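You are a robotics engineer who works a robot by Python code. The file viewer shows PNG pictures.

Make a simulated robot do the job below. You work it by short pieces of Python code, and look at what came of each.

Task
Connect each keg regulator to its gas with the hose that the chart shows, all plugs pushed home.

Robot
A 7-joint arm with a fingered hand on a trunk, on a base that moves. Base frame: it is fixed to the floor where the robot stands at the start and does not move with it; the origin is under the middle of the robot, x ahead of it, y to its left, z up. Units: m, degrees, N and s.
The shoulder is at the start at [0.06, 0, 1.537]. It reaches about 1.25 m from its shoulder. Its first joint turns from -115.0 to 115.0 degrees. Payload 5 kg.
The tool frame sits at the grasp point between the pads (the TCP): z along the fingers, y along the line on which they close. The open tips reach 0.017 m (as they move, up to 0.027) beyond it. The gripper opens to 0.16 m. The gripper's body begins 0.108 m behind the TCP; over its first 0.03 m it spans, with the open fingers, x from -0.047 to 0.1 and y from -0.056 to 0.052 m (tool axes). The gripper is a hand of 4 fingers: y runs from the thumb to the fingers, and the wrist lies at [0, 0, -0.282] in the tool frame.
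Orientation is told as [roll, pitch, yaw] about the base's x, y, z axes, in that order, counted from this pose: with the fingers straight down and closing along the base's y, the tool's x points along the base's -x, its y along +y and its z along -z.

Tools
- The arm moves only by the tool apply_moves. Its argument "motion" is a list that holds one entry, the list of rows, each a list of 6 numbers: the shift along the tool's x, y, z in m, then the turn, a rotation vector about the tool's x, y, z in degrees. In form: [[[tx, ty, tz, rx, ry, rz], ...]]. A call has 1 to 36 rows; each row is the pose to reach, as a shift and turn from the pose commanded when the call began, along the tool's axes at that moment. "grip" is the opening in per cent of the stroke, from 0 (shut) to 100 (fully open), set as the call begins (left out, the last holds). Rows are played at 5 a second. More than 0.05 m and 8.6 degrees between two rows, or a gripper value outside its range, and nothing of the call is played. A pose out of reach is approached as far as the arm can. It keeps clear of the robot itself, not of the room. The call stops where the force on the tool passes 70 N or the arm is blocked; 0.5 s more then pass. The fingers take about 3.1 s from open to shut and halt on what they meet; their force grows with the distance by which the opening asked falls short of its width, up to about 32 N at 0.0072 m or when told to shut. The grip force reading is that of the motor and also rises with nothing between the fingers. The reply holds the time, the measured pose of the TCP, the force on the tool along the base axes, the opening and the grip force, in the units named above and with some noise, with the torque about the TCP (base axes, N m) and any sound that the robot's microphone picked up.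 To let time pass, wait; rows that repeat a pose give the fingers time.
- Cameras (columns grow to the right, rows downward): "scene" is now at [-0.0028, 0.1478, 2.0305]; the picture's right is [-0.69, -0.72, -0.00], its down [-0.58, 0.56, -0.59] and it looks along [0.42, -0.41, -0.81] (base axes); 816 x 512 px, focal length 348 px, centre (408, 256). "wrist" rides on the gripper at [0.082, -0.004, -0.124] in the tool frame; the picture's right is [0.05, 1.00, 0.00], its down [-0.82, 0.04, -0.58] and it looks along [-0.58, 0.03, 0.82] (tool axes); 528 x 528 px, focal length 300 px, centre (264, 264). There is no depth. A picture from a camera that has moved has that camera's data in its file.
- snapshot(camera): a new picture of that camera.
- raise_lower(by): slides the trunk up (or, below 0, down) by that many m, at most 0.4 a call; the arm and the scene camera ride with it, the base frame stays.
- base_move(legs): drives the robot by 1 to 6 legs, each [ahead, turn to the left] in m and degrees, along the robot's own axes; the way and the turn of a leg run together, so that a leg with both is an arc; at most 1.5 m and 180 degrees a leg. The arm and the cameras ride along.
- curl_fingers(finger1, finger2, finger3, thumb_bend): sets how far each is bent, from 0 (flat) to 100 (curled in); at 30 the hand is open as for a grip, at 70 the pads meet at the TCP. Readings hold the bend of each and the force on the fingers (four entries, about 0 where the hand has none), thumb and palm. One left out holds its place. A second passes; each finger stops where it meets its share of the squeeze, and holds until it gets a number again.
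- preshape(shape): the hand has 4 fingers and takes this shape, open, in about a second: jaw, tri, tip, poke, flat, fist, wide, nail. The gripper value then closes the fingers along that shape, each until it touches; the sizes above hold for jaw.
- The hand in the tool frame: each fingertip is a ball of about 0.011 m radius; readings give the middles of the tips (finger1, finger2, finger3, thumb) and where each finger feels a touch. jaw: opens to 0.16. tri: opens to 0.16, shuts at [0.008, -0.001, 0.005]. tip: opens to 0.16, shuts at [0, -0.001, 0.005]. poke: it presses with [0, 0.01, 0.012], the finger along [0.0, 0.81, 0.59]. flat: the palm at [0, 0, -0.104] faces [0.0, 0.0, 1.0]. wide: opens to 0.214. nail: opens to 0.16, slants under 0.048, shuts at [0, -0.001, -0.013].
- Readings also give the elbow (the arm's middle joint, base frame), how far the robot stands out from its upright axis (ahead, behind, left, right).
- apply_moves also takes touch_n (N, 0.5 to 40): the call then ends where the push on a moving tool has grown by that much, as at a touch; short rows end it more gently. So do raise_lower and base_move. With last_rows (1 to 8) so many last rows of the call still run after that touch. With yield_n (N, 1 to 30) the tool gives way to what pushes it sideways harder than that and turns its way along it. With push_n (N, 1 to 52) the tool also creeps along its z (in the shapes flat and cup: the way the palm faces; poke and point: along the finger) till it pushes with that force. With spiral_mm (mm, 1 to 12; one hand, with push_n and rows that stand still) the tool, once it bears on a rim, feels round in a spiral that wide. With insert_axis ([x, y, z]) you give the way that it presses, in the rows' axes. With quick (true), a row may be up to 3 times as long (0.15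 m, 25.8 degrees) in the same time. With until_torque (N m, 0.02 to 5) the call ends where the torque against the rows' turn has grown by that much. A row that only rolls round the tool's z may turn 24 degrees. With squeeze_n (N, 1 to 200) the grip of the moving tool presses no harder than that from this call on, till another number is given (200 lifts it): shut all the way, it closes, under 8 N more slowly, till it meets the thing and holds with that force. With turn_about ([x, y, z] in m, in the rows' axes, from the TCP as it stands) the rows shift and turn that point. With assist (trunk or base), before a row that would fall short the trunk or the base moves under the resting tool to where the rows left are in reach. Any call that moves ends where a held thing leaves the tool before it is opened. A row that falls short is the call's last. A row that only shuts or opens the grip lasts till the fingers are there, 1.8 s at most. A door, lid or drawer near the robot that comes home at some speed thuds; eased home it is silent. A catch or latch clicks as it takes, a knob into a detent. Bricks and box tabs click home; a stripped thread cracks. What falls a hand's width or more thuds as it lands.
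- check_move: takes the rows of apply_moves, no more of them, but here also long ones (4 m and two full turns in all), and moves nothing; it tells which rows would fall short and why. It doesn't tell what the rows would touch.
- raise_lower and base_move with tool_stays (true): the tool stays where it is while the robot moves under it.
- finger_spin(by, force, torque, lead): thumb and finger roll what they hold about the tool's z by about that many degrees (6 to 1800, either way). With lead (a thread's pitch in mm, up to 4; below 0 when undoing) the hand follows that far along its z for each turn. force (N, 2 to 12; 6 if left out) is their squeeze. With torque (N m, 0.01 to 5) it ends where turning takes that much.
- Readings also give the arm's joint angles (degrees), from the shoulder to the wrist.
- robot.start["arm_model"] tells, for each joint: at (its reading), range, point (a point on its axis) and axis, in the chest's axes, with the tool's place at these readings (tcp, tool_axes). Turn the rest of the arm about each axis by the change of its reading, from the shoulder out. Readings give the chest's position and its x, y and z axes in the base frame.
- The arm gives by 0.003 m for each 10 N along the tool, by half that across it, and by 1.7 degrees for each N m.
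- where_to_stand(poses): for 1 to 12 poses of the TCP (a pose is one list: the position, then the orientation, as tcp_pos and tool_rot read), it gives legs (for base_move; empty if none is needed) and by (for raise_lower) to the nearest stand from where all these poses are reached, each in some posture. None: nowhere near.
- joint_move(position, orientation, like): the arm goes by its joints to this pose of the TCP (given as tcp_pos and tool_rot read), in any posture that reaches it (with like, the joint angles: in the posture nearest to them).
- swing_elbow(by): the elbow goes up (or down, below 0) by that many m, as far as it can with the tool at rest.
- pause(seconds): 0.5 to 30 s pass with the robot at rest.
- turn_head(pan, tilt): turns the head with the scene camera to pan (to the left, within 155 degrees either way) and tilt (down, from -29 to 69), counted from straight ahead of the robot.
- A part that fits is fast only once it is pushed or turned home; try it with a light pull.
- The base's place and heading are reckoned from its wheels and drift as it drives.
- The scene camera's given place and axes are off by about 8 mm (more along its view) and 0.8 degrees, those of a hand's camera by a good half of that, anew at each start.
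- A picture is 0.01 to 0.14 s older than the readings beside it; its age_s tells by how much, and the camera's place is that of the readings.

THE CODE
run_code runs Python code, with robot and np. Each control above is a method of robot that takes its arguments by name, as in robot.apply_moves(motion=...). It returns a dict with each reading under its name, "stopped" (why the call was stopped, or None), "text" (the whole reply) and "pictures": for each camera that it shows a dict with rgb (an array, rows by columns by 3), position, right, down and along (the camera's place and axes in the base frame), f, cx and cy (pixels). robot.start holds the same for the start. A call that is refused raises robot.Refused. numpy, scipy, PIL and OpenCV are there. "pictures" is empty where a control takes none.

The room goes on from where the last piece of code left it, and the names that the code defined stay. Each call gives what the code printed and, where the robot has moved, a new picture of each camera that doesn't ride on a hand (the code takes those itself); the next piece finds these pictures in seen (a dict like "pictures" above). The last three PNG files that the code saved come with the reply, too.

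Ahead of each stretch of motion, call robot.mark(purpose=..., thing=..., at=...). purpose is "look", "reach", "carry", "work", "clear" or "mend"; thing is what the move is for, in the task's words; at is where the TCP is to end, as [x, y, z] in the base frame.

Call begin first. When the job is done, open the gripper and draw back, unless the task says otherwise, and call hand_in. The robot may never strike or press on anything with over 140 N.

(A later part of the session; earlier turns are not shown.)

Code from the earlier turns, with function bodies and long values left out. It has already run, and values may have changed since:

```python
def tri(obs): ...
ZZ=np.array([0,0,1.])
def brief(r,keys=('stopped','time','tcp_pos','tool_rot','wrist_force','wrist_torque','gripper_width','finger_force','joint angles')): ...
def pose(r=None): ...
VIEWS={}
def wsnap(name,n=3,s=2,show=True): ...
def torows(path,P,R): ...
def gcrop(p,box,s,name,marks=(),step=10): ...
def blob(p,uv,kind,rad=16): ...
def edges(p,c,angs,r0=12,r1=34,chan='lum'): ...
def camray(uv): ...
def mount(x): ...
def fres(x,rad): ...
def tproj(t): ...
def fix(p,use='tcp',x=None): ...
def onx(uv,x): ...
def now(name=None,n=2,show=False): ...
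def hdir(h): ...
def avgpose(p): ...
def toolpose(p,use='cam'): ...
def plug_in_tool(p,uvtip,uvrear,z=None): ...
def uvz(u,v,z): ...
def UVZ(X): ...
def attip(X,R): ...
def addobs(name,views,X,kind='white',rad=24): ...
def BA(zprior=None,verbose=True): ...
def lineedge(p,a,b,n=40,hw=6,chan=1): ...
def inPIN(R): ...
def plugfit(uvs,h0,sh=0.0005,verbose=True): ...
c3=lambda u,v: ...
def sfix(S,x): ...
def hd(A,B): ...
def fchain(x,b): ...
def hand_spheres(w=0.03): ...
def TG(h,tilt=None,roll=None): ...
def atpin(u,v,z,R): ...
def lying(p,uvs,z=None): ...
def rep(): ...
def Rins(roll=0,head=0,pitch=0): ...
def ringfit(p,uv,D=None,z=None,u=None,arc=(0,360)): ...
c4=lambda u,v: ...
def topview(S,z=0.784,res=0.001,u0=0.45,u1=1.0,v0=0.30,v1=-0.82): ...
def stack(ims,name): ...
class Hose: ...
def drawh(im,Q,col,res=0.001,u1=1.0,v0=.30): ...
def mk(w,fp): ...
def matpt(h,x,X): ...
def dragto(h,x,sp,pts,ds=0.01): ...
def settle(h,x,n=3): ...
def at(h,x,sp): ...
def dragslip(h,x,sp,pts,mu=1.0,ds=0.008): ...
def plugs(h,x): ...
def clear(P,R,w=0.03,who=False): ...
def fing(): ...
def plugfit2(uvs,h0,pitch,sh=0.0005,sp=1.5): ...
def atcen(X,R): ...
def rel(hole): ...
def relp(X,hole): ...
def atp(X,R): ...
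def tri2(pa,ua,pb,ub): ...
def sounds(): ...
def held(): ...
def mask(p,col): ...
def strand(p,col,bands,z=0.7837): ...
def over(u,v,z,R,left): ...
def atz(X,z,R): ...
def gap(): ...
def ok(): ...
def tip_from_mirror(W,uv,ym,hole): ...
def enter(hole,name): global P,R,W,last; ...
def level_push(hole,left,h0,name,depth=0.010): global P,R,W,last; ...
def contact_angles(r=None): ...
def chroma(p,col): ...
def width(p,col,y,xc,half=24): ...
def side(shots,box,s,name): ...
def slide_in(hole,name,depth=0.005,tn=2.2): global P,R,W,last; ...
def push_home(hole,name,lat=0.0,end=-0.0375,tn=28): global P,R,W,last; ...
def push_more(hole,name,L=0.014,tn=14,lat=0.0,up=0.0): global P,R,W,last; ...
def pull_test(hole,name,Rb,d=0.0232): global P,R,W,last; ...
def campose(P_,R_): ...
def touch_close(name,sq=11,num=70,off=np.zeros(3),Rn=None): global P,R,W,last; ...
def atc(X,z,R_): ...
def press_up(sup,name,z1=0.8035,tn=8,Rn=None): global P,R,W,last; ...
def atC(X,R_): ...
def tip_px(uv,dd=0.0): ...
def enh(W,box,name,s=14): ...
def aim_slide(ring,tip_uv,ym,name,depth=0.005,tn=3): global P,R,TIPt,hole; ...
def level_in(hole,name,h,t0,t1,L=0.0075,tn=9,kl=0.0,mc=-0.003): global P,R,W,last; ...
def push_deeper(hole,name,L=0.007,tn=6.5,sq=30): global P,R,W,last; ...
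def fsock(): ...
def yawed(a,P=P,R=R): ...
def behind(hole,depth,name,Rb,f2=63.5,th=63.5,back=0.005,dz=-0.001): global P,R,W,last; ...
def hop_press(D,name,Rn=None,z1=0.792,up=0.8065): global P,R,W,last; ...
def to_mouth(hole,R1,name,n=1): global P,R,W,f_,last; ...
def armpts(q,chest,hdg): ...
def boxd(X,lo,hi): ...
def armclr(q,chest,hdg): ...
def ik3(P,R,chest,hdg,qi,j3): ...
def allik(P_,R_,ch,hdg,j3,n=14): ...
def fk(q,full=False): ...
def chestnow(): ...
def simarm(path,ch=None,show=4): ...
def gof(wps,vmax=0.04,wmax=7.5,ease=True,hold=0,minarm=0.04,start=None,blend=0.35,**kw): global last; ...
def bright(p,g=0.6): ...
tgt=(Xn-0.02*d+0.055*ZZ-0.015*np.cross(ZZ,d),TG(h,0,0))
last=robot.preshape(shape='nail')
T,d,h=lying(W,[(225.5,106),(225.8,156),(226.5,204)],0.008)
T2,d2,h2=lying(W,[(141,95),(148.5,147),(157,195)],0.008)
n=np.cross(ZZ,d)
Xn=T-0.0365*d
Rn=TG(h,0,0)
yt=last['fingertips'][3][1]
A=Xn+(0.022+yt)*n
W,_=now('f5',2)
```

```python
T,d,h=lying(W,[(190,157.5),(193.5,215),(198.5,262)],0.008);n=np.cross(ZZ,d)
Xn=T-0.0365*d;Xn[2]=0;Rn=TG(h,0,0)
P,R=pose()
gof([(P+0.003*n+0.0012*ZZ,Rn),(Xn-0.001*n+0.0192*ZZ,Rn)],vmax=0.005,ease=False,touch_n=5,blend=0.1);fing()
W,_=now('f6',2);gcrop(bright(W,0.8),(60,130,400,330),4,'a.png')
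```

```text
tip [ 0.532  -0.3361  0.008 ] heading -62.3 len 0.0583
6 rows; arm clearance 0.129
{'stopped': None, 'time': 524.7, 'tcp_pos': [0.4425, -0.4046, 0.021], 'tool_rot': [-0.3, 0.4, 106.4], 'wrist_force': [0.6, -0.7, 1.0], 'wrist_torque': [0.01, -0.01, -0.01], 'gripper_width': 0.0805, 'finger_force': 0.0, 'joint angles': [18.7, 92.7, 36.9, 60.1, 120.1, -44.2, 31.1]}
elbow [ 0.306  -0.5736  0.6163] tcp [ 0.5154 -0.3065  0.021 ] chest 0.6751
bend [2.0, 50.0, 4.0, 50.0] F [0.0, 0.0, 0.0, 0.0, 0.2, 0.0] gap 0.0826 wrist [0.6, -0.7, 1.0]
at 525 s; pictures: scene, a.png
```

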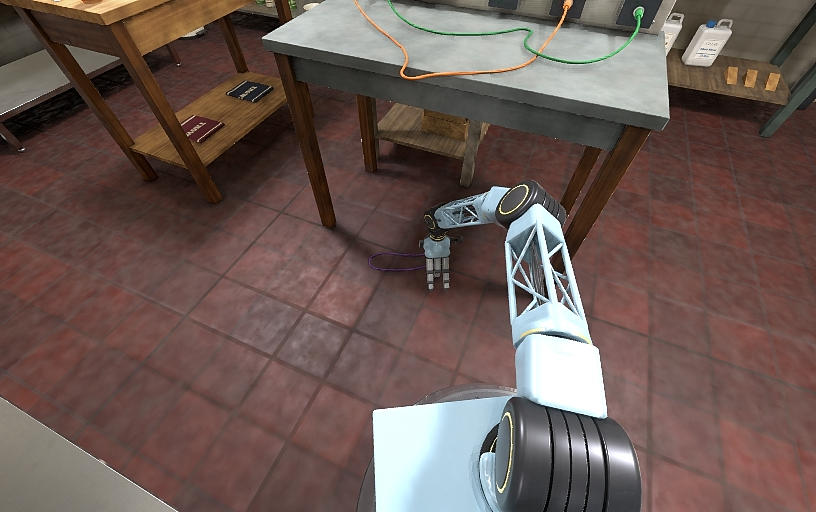

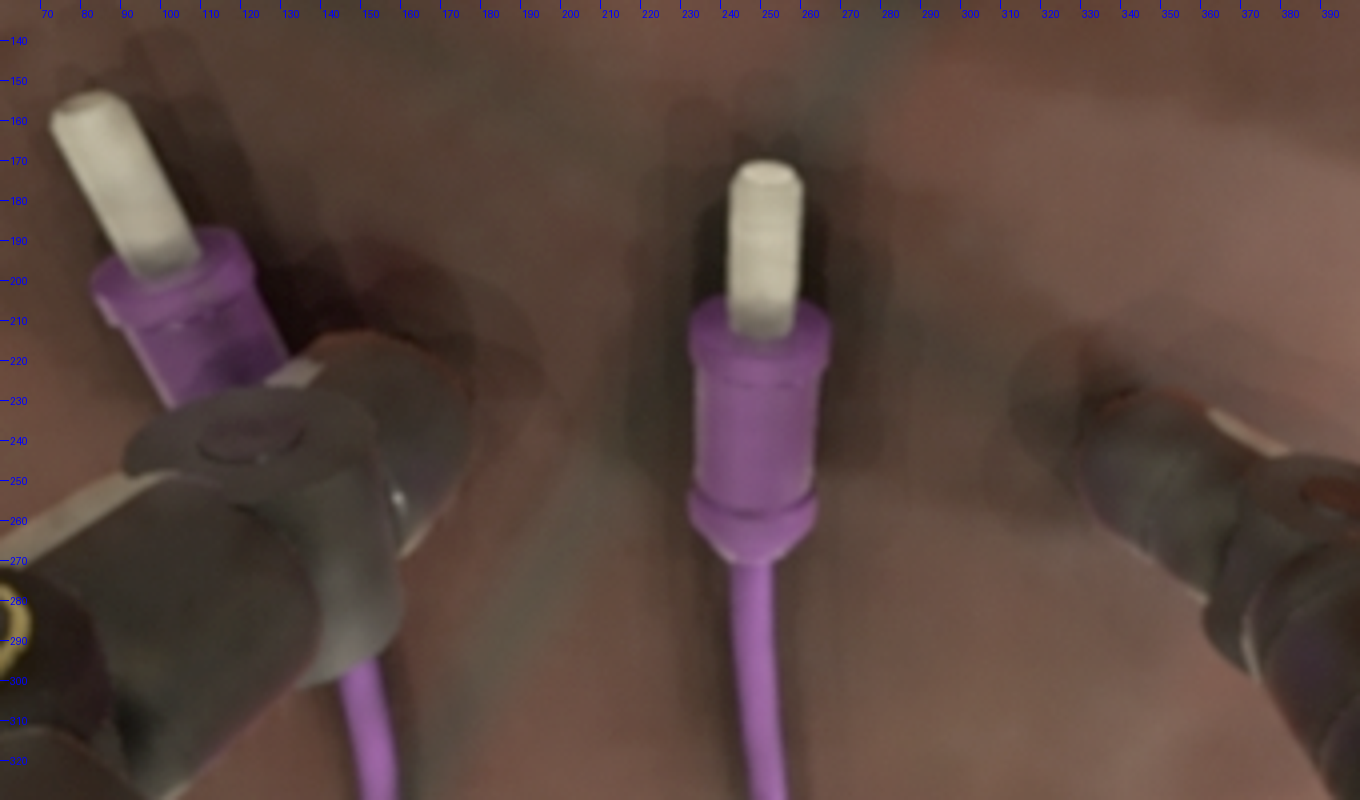

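```python
T,d,h=lying(W,[(251.5,170.5),(249.3,225.5),(248,270)],0.008);n=np.cross(ZZ,d)
T2,d2,h2=lying(W,[(82,155),(104,211),(128,255)],0.008);print('far barrel n',((T2-0.036*d2)-T)@n)
Xn=T-0.0365*d;Xn[2]=0;Rn=TG(h,0,0)
P,R=pose()
robot.mark(purpose='mend',thing='fallen purple hose plug',at=[float(x) for x in Xn+0.003*ZZ])
last=robot.apply_moves(motion=[[[0,0,0,0,0,0]]],grip=16.5);fing();print(last['fingertips'],last['gripper_width'])
W,_=now('f7',2);gcrop(bright(W,0.8),(60,130,400,330),4,'a.png')
```

```text
tip [ 0.5339 -0.3354  0.008 ] heading -61.8 len 0.0588
tip [ 0.6023 -0.3027  0.008 ] heading -52.8 len 0.0557
far barrel n 0.07012602469338836
bend [2.0, 69.0, 3.0, 54.0] F [0.0, 0.0, 0.0, 0.0, 0.1, 0.1] gap 0.0279 wrist [0.3, -0.6, 0.2] 
[[0.029, 0.1236, -0.0142], [-0.0002, 0.0234, -0.0118], [-0.0304, 0.1234, -0.0135], [0.0001, -0.0265, -0.0137]] 0.0256
at 527 s; pictures: scene, a.png
```

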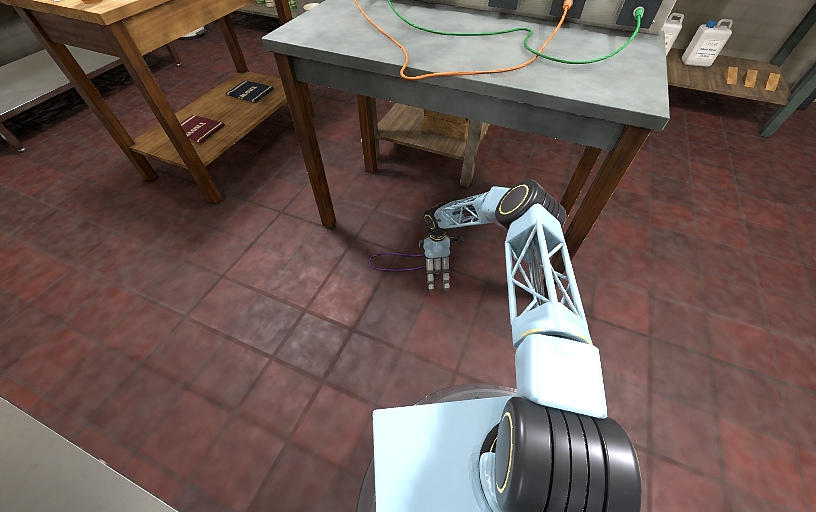

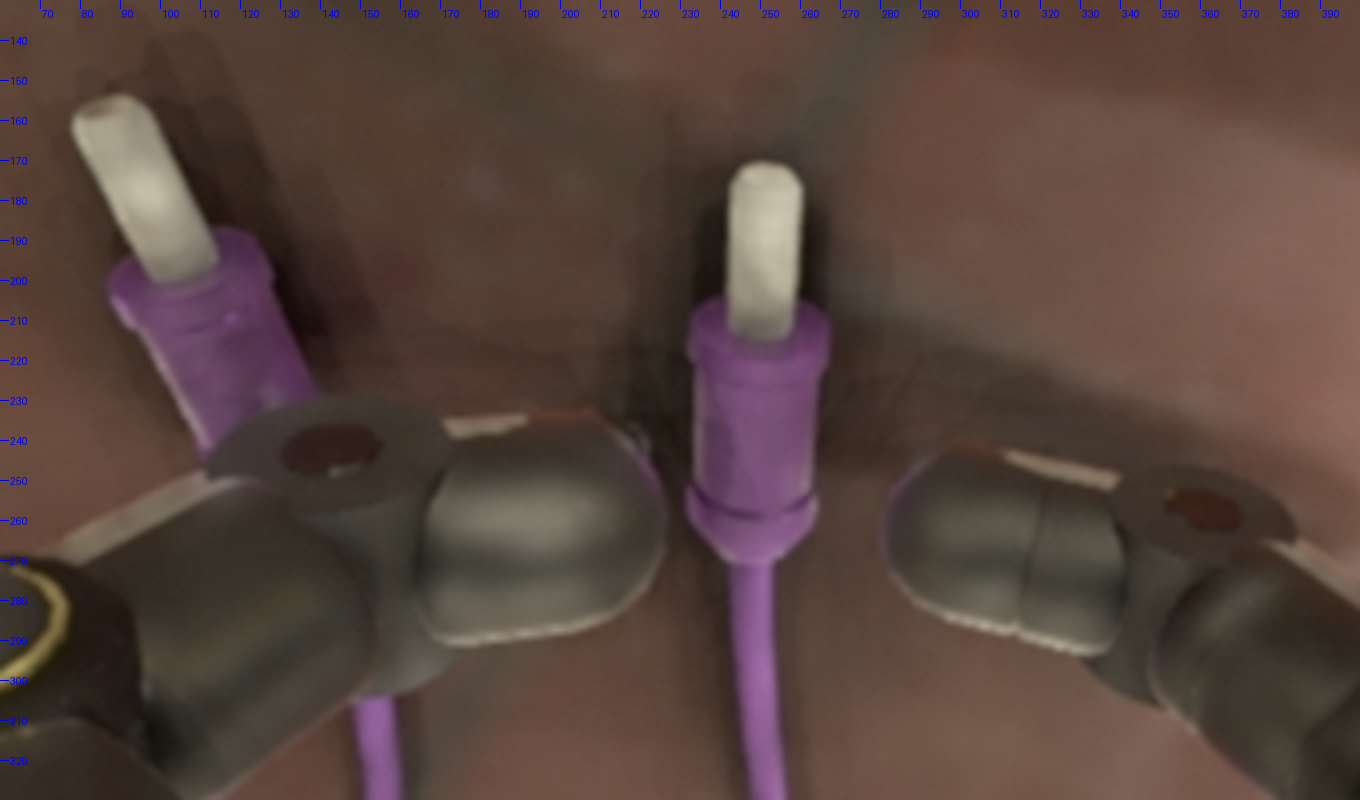

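```python
P,R=pose();A=Xn-0.0015*n
gof([(A+0.010*ZZ,Rn),(A+0.0035*ZZ,Rn)],vmax=0.006,ease=False,touch_n=3,blend=0.1);fing()
if last['stopped'] is None:
    last=robot.apply_moves(motion=[[[0,0,0,0,0,0]]*2],push_n=3);brief(last);fing();print(last['text'][:300])
print(last['fingertips'],last.get('touch'))
W,_=now('f8',2);gcrop(bright(W,0.8),(60,130,400,330),4,'a.png')
```

```text
3 rows; arm clearance 0.137
{'stopped': None, 'time': 528.5, 'tcp_pos': [0.4421, -0.401, 0.0021], 'tool_rot': [-0.3, -0.1, 106.3], 'wrist_force': [-0.1, -0.1, 0.4], 'wrist_torque': [0.01, 0.03, -0.01], 'gripper_width': 0.026, 'finger_force': 0.1, 'joint angles': [18.3, 94.9, 37.4, 57.5, 120.2, -44.1, 29.9]}
elbow [ 0.3008 -0.5703  0.6007] tcp [ 0.5142 -0.303   0.0021] chest 0.6751
bend [1.0, 69.0, 2.0, 54.0] F [0.0, 0.1, 0.1, 0.0, 0.0, 0.0] gap 0.0277 wrist [-0.1, -0.1, 0.4] 
{'stopped': None, 'time': 529.1, 'tcp_pos': [0.4437, -0.4015, 0.0013], 'tool_rot': [0.2, -0.1, 106.3], 'wrist_force': [-0.2, 0.6, 0.5], 'wrist_torque': [0.02, -0.01, 0.0], 'gripper_width': 0.026, 'finger_force': 0.1, 'joint angles': [18.1, 95.5, 37.8, 56.5, 120.6, -45.0, 29.0]}
bend [1.0, 69.0, 2.0, 54.0] F [0.1, 0.0, 0.0, 0.0, 0.1, 0.1] gap 0.0277 wrist [-0.2, 0.6, 0.5] 
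time: 529.1
tcp_pos: [0.4437, -0.4015, 0.0013]
tool_rot: [0.2, -0.1, 106.3]
wrist_force: [-0.2, 0.6, 0.5]
mean force: [0.35, -0.04, 0.06]
wrist_torque: [0.02, -0.01, 0.0]
gripper_width: 0.026
finger_force: 0.1
shape: nail
bend: [1.0, 69.0, 2.0, 54.0]
finger forces: [0.1, 0.0, 0.0, 0.0, 0.1, 0.1]
fin
[[0.0302, 0.1251, -0.0147], [-0.0003, 0.0232, -0.0106], [-0.0297, 0.1219, -0.0123], [0.0001, -0.0265, -0.0137]] None
at 529 s; pictures: scene, a.png
```

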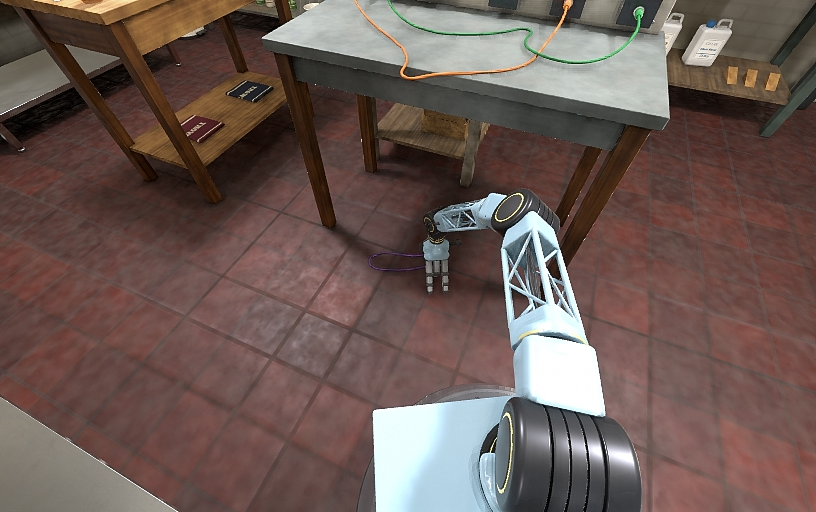

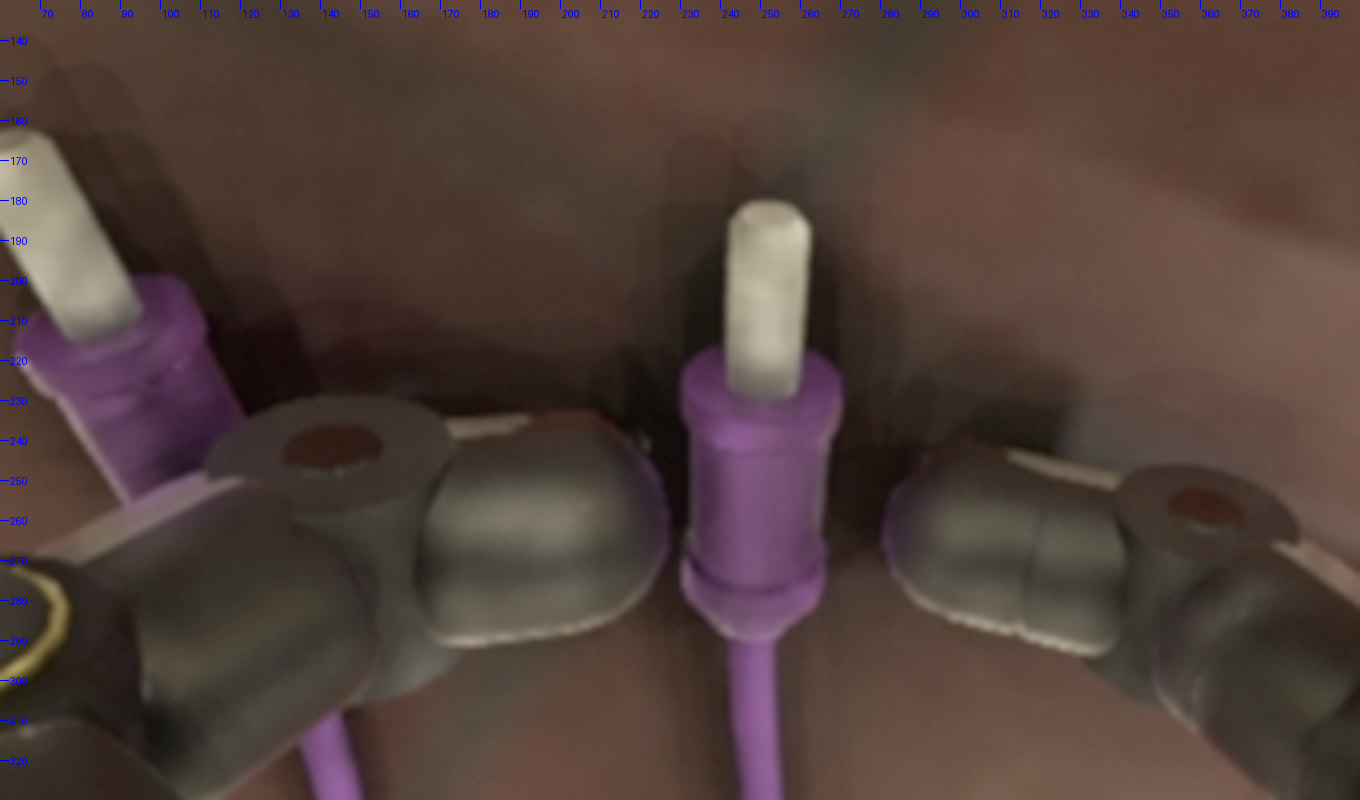

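```python
P,R=pose()
row=list(map(float,np.r_[R.T@(-0.0008*n),0,0,0]))
last=robot.apply_moves(motion=[[row]*6],push_n=3);brief(last);fing();print(last.get('mean force'),last['fingertips'],last.get('touch'))
W,_=now('f9',2);gcrop(bright(W,0.8),(60,130,400,330),4,'a.png')
```

```text
{'stopped': None, 'time': 530.6, 'tcp_pos': [0.4419, -0.3993, -0.0022], 'tool_rot': [0.1, -0.1, 106.3], 'wrist_force': [-1.4, -0.8, 4.7], 'wrist_torque': [-0.01, -0.03, 0.0], 'gripper_width': 0.0267, 'finger_force': 0.1, 'joint angles': [18.1, 95.6, 37.8, 56.3, 120.5, -44.9, 29.1]}
bend [1.0, 69.0, 2.0, 54.0] F [0.1, 1.6, 0.1, 0.0, 2.0, 0.1] gap 0.0271 wrist [-1.4, -0.8, 4.7] 
[-0.6, -0.36, 2.52] [[0.0302, 0.1251, -0.0147], [0.0004, 0.0242, -0.0116], [-0.0297, 0.1219, -0.0123], [0.0002, -0.0249, -0.0145]] [None, [0.0015, 0.0181, -0.0004], None, [-0.0002, -0.0247, -0.0018]]
at 531 s; pictures: scene, a.png
```

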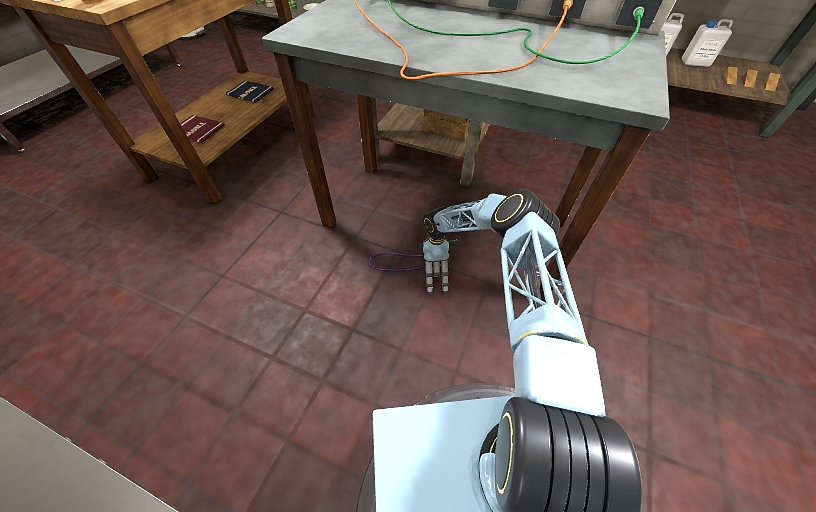

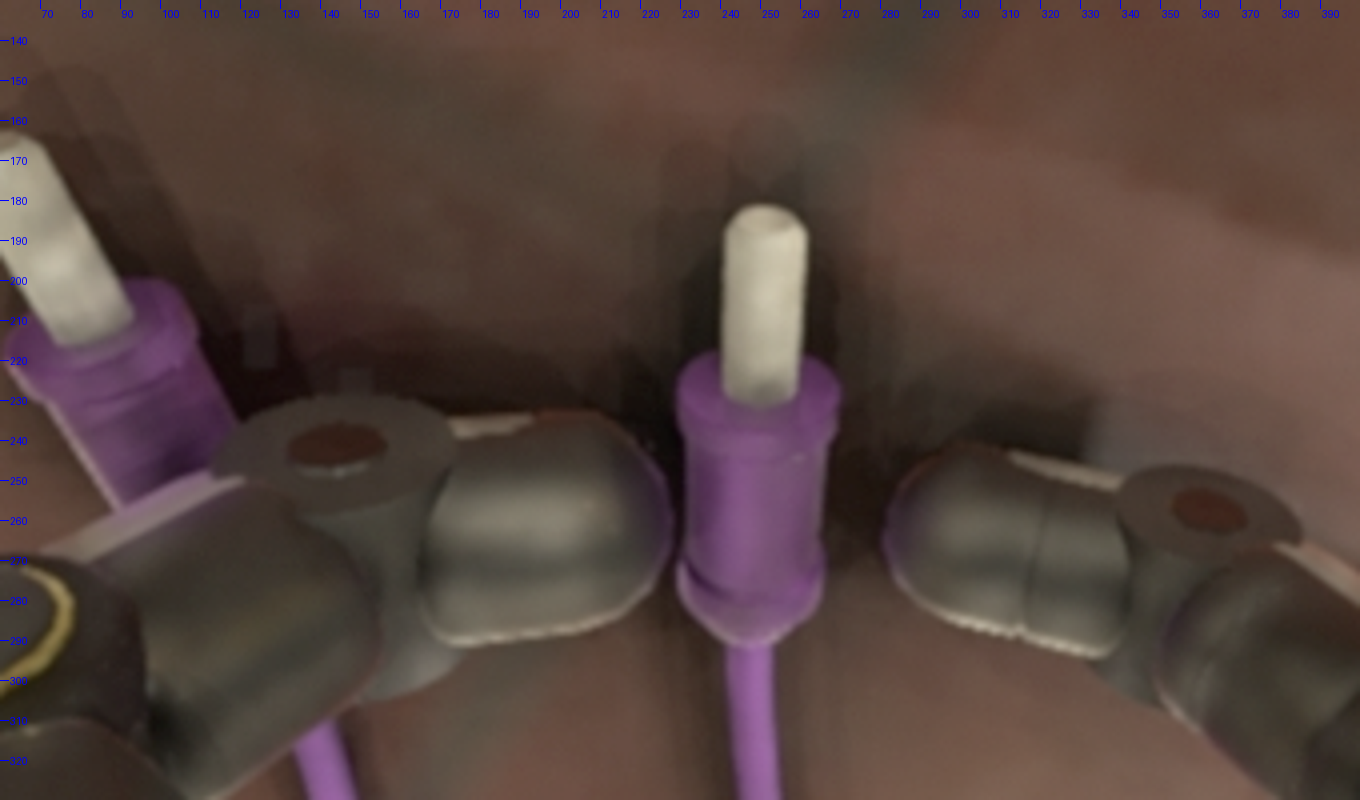

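```python
last=robot.apply_moves(motion=[[[0,0,0,0,0,0]]*3],grip=0,squeeze_n=5,push_n=3);brief(last);fing();print(last.get('mean force'),last['fingertips'],last.get('touch'))
W,_=now('f10',2);gcrop(bright(W,0.8),(170,160,340,320),6,'a.png')
```

```text
{'stopped': None, 'time': 531.7, 'tcp_pos': [0.4419, -0.3994, -0.0026], 'tool_rot': [0.1, -0.1, 106.3], 'wrist_force': [0.1, 0.2, 1.7], 'wrist_torque': [0.02, 0.03, 0.02], 'gripper_width': 0.0153, 'finger_force': 5.1, 'joint angles': [18.1, 95.7, 37.8, 56.3, 120.5, -44.9, 29.1]}
bend [3.0, 72.0, 4.0, 56.0] F [0.0, 2.2, 0.6, 0.0, 3.1, 0.0] gap 0.0163 wrist [0.1, 0.2, 1.7] 
[0.43, 0.15, 3.09] [[0.0302, 0.122, -0.0121], [0.0011, 0.0161, -0.012], [-0.0294, 0.1214, -0.0104], [-0.0001, -0.0222, -0.0148]] [None, [0.0006, 0.0077, -0.0123], [-0.0302, 0.1207, -0.0009], [0.0002, -0.0138, -0.0106]]
at 532 s; pictures: scene, a.png
```

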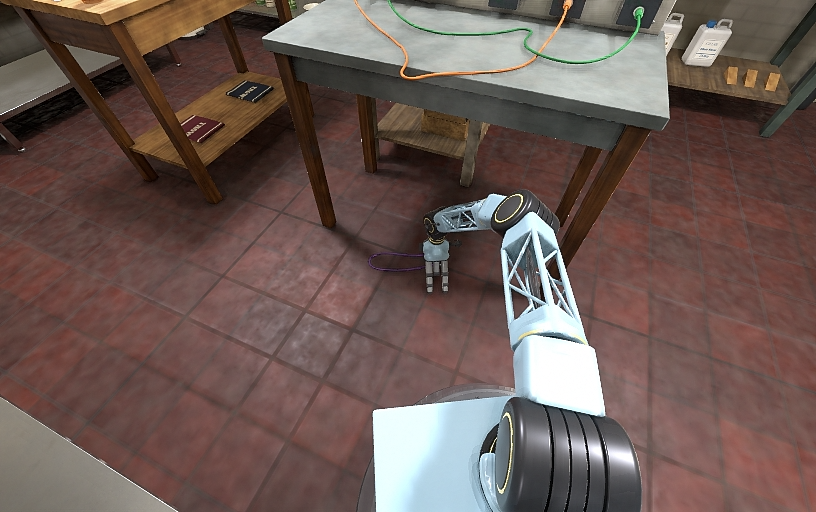

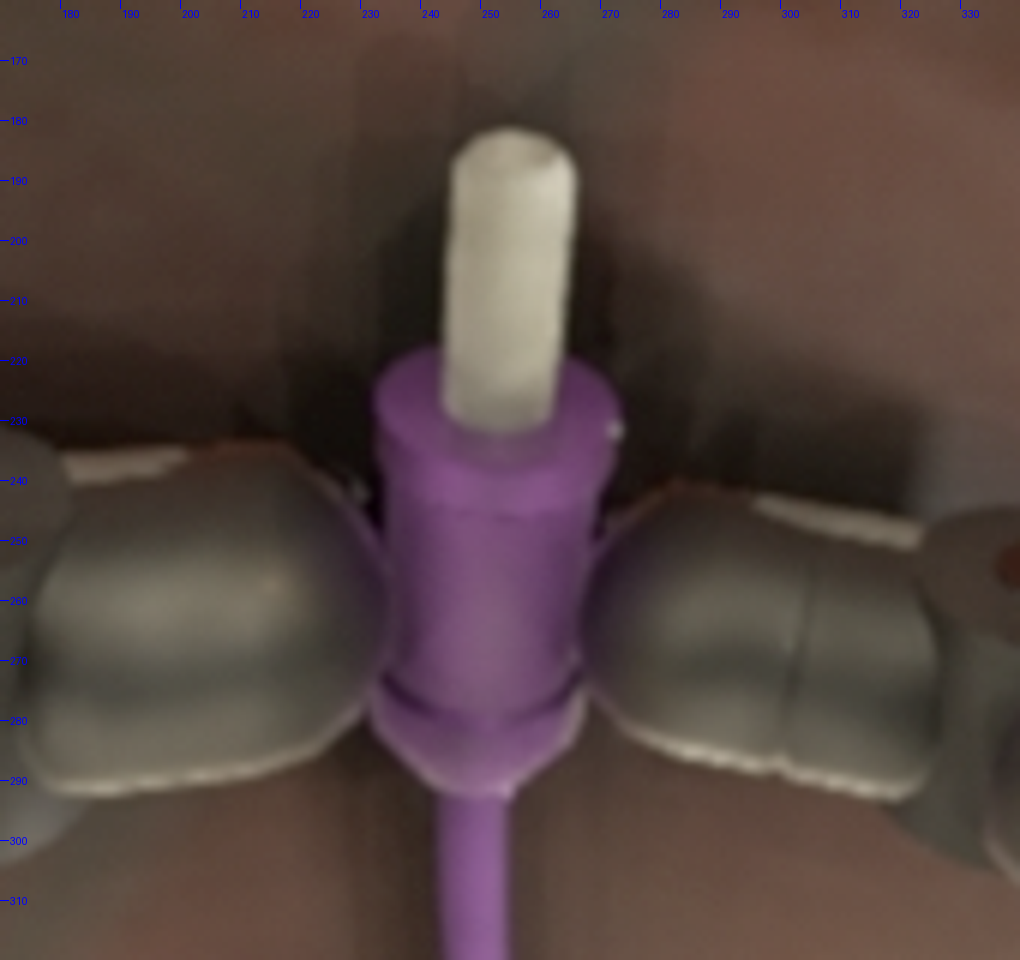

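```python
robot.mark(purpose='mend',thing='lift the fallen purple hose by its plug',at=[float(x) for x in pose()[0]+0.03*ZZ])
last=robot.apply_moves(motion=[[[0,0,0,0,0,0]]*2],grip=0,squeeze_n=12,push_n=3);brief(last);fing();print(last['fingertips'],last.get('touch'))
W,_=now('f11',1);gcrop(bright(W,0.8),(170,160,340,320),6,'a.png')
P,R=pose()
last=robot.apply_moves(motion=[torows([(P+z*ZZ,R) for z in (0.003,0.009,0.017,0.025)],P,R)]);brief(last);fing();print(last['fingertips'],last.get('touch'))
W,_=now('f12',2);gcrop(bright(W,0.8),(170,160,340,320),6,'b.png')
```

```text
{'stopped': None, 'time': 532.7, 'tcp_pos': [0.4394, -0.4021, -0.0001], 'tool_rot': [1.3, -0.2, 106.5], 'wrist_force': [-2.8, -0.8, 5.7], 'wrist_torque': [-0.21, 0.64, 0.01], 'gripper_width': 0.0125, 'finger_force': 12.1, 'joint angles': [18.0, 95.9, 38.2, 55.6, 121.2, -46.4, 28.0]}
bend [9.0, 73.0, 9.0, 57.0] F [2.9, 9.9, 2.9, 0.0, 9.9, 0.0] gap 0.0132 wrist [-2.8, -0.8, 5.7] 
[[0.0296, 0.115, -0.0065], [0.0002, 0.0149, -0.0127], [-0.0297, 0.1147, -0.0064], [-0.0003, -0.0203, -0.0133]] [[0.0292, 0.1139, 0.002], [0.0008, 0.0068, -0.0135], [-0.0303, 0.115, 0.0027], [0.0006, -0.0096, -0.014]]
{'stopped': None, 'time': 533.9, 'tcp_pos': [0.4415, -0.3997, 0.0222], 'tool_rot': [0.3, -0.1, 106.3], 'wrist_force': [0.5, 0.5, -1.2], 'wrist_torque': [0.02, 0.02, -0.03], 'gripper_width': 0.0124, 'finger_force': 11.8, 'joint angles': [18.8, 93.0, 37.9, 59.6, 120.3, -45.1, 30.4]}
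bend [15.0, 73.0, 15.0, 57.0] F [0.1, 9.9, 0.0, 0.0, 9.9, 0.0] gap 0.0132 wrist [0.5, 0.5, -1.2] 
[[0.0297, 0.1085, -0.0023], [0.0002, 0.0149, -0.0127], [-0.03, 0.1081, -0.0008], [-0.0003, -0.0203, -0.0133]] [None, [0.0003, 0.0079, -0.013], None, [0.0003, -0.0101, -0.0137]]
at 534 s; pictures: scene, a.png, b.png
```

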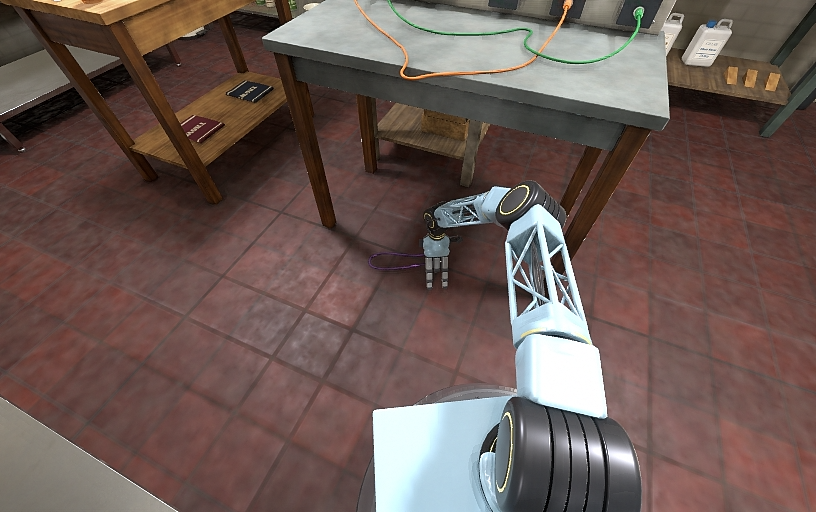

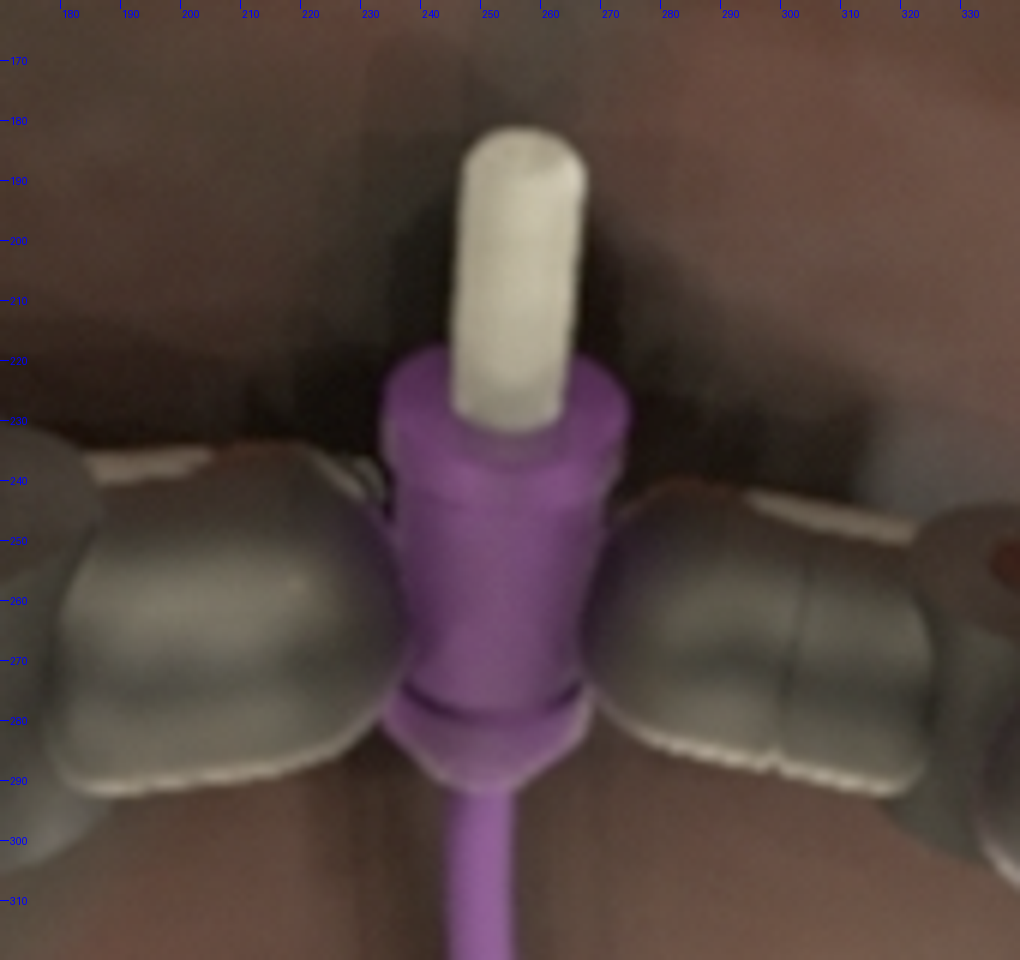

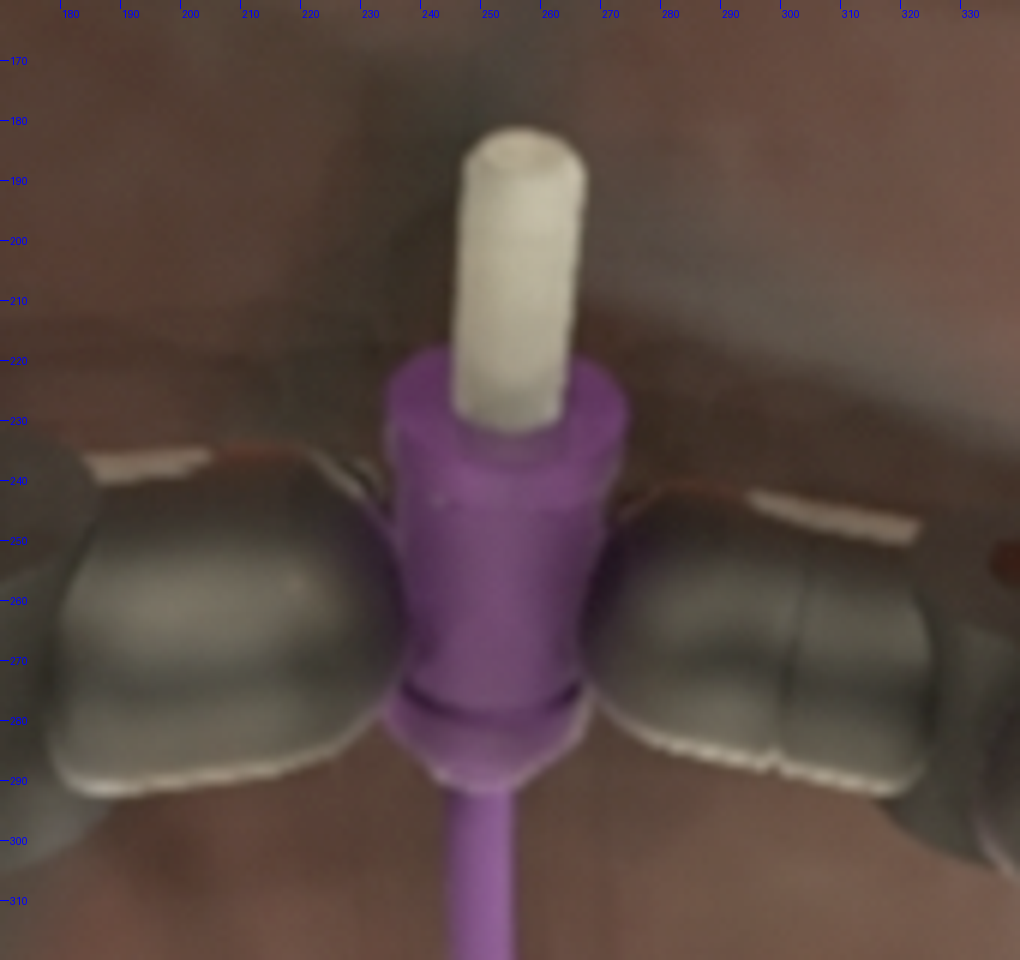

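```python
P,R=pose()
robot.mark(purpose='mend',thing='lift the fallen purple hose clear of the table',at=[float(x) for x in uvz(0.35,-0.40,0.28)])
gof([(P+0.07*ZZ,R),(uvz(0.35,-0.40,0.28),R)],vmax=0.028);fing();print(last['fingertips'],last.get('touch'))
W,_=now('f13',1);gcrop(bright(W,0.8),(170,160,340,320),6,'b.png');gcrop(bright(W,0.8),(0,0,528,528),2,'a.png',step=50)
c0,hdg=chestnow()
for dz in np.arange(0,0.9,0.1):print(round(dz,1),armclr(np.array(last['joint angles']),c0+dz*ZZ,hdg)[0])
```

```text
14 rows; arm clearance 0.094
{'stopped': None, 'time': 537.3, 'tcp_pos': [0.2592, -0.4631, 0.2809], 'tool_rot': [0.3, -0.1, 106.3], 'wrist_force': [0.1, 0.1, 0.1], 'wrist_torque': [-0.05, 0.0, -0.02], 'gripper_width': 0.0124, 'finger_force': 11.4, 'joint angles': [26.8, 53.9, 33.1, 111.7, 124.4, -32.2, 46.5]}
elbow [ 0.2447 -0.6468  0.9423] tcp [ 0.3477 -0.4009  0.2809] chest 0.6749
bend [15.0, 73.0, 15.0, 57.0] F [0.1, 9.8, 0.0, 0.1, 9.8, 0.0] gap 0.0132 wrist [0.1, 0.1, 0.1] 
[[0.0297, 0.1085, -0.0023], [0.0002, 0.0149, -0.0127], [-0.03, 0.1081, -0.0008], [-0.0003, -0.0203, -0.0133]] [None, [0.0, 0.0083, -0.0132], None, [0.0002, -0.0099, -0.014]]
0.0 {'top': 0.138, 'apron': 0.144, 'orange': 0.121, 'legs': 0.201}
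0.1 {'top': 0.115, 'apron': 0.126, 'orange': 0.076, 'legs': 0.214}
0.2 {'top': 0.1, 'apron': 0.125, 'orange': 0.053, 'legs': 0.214}
0.3 {'top': 0.1, 'apron': 0.119, 'orange': 0.052, 'legs': 0.214}
0.4 {'top': 0.091, 'apron': 0.115, 'orange': 0.039, 'legs': 0.215}
0.5 {'top': 0.096, 'apron': 0.123, 'orange': 0.044, 'legs': 0.244}
0.6 {'top': 0.148, 'apron': 0.173, 'orange': 0.108, 'legs': 0.302}
0.7 {'top': 0.228, 'apron': 0.25, 'orange': 0.197, 'legs': 0.356}
0.8 {'top': 0.318, 'apron': 0.338, 'orange': 0.293, 'legs': 0.421}
at 538 s; pictures: scene, b.png, a.png
```

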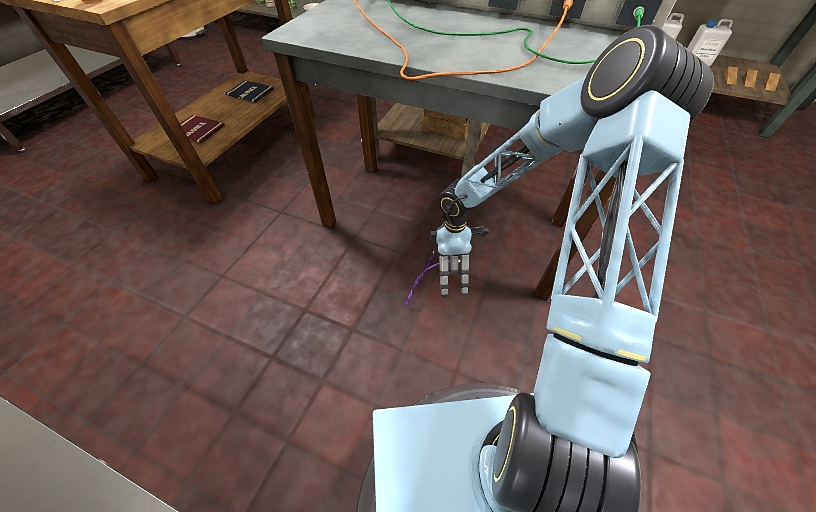

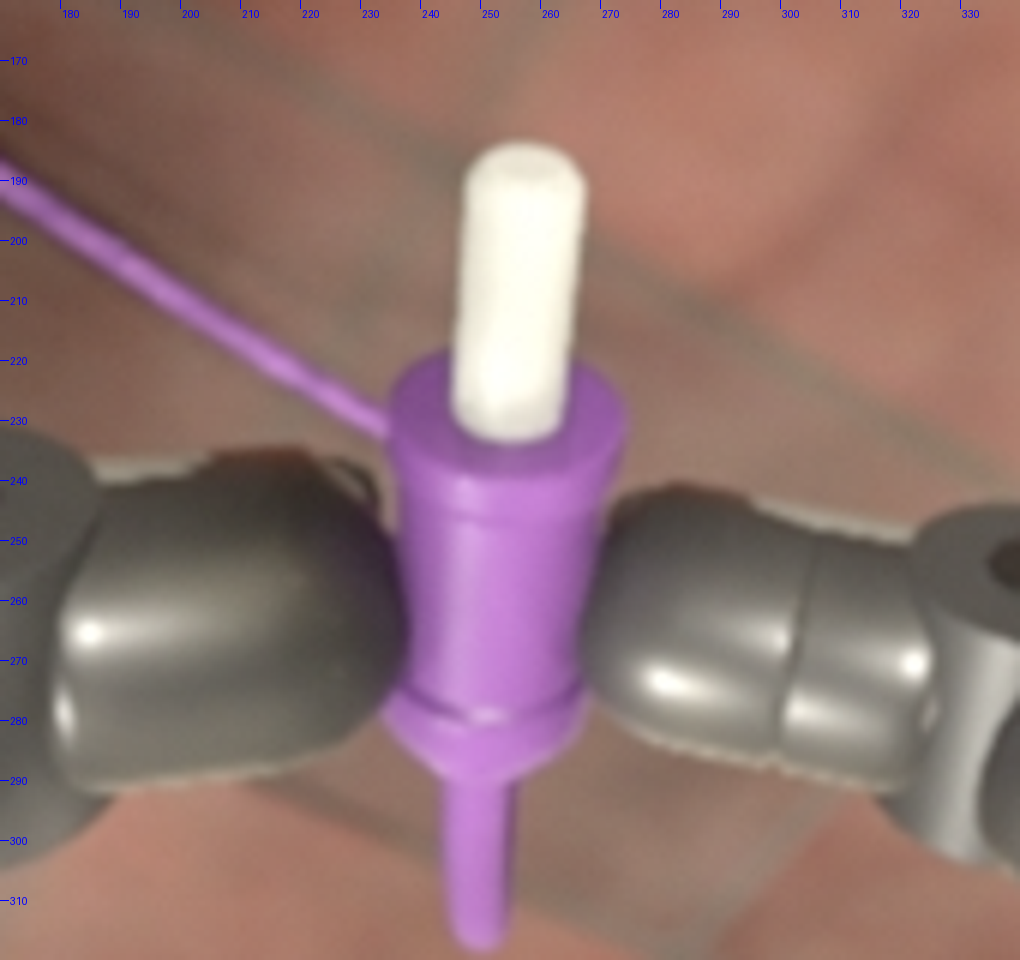

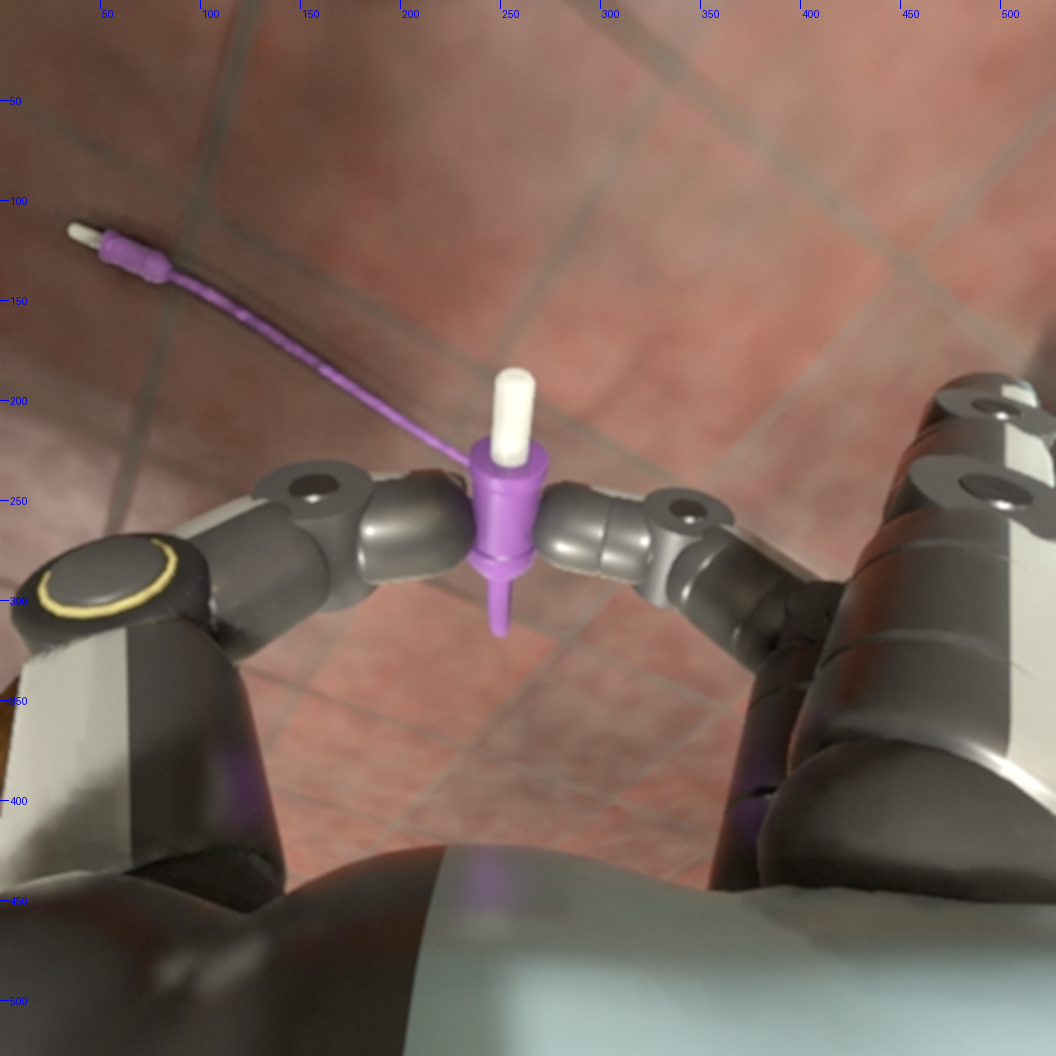

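```python
P,R=pose()
robot.mark(purpose='mend',thing='lift the fallen purple hose to table height',at=[float(x) for x in P+0.63*ZZ])
last=robot.raise_lower(by=0.4);brief(last);fing();print(last.get('touch'))
W,_=now('f14',1);gcrop(bright(W,0.8),(170,160,340,320),6,'b.png')
assert held()
last=robot.raise_lower(by=0.23);brief(last);fing();print(last.get('touch'),last['chest position'])
W,_=now('f15',1);gcrop(bright(W,0.8),(170,160,340,320),6,'b.png');gcrop(bright(W,0.8),(0,0,528,528),2,'a.png',step=50)
```

```text
{'stopped': None, 'time': 543.8, 'tcp_pos': [0.2581, -0.4631, 0.6801], 'tool_rot': [0.3, -0.1, 106.3], 'wrist_force': [0.3, 0.4, 0.2], 'wrist_torque': [-0.09, -0.02, 0.01], 'gripper_width': 0.0123, 'finger_force': 12.4, 'joint angles': [26.2, 53.5, 32.4, 111.7, 125.4, -31.7, 45.7]}
bend [15.0, 73.0, 15.0, 57.0] F [0.0, 10.8, 0.1, 0.1, 10.6, 0.0] gap 0.0132 wrist [0.3, 0.4, 0.2] 
[None, [-0.0001, 0.0068, -0.0127], None, [-0.0001, -0.0096, -0.0141]]
{'stopped': None, 'time': 548.3, 'tcp_pos': [0.2578, -0.4631, 0.9088], 'tool_rot': [0.3, -0.1, 106.3], 'wrist_force': [-0.5, -0.9, -0.1], 'wrist_torque': [-0.04, -0.01, 0.03], 'gripper_width': 0.0123, 'finger_force': 12.5, 'joint angles': [26.1, 53.8, 32.3, 111.7, 125.0, -31.6, 46.1]}
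bend [15.0, 73.0, 15.0, 57.0] F [0.0, 10.8, 0.0, 0.0, 10.8, 0.1] gap 0.0132 wrist [-0.5, -0.9, -0.1] 
[None, [-0.0002, 0.0068, -0.0128], None, [0.0007, -0.0097, -0.0143]] [-0.372, -0.6555, 1.3056]
at 549 s; pictures: scene, b.png, a.png
```

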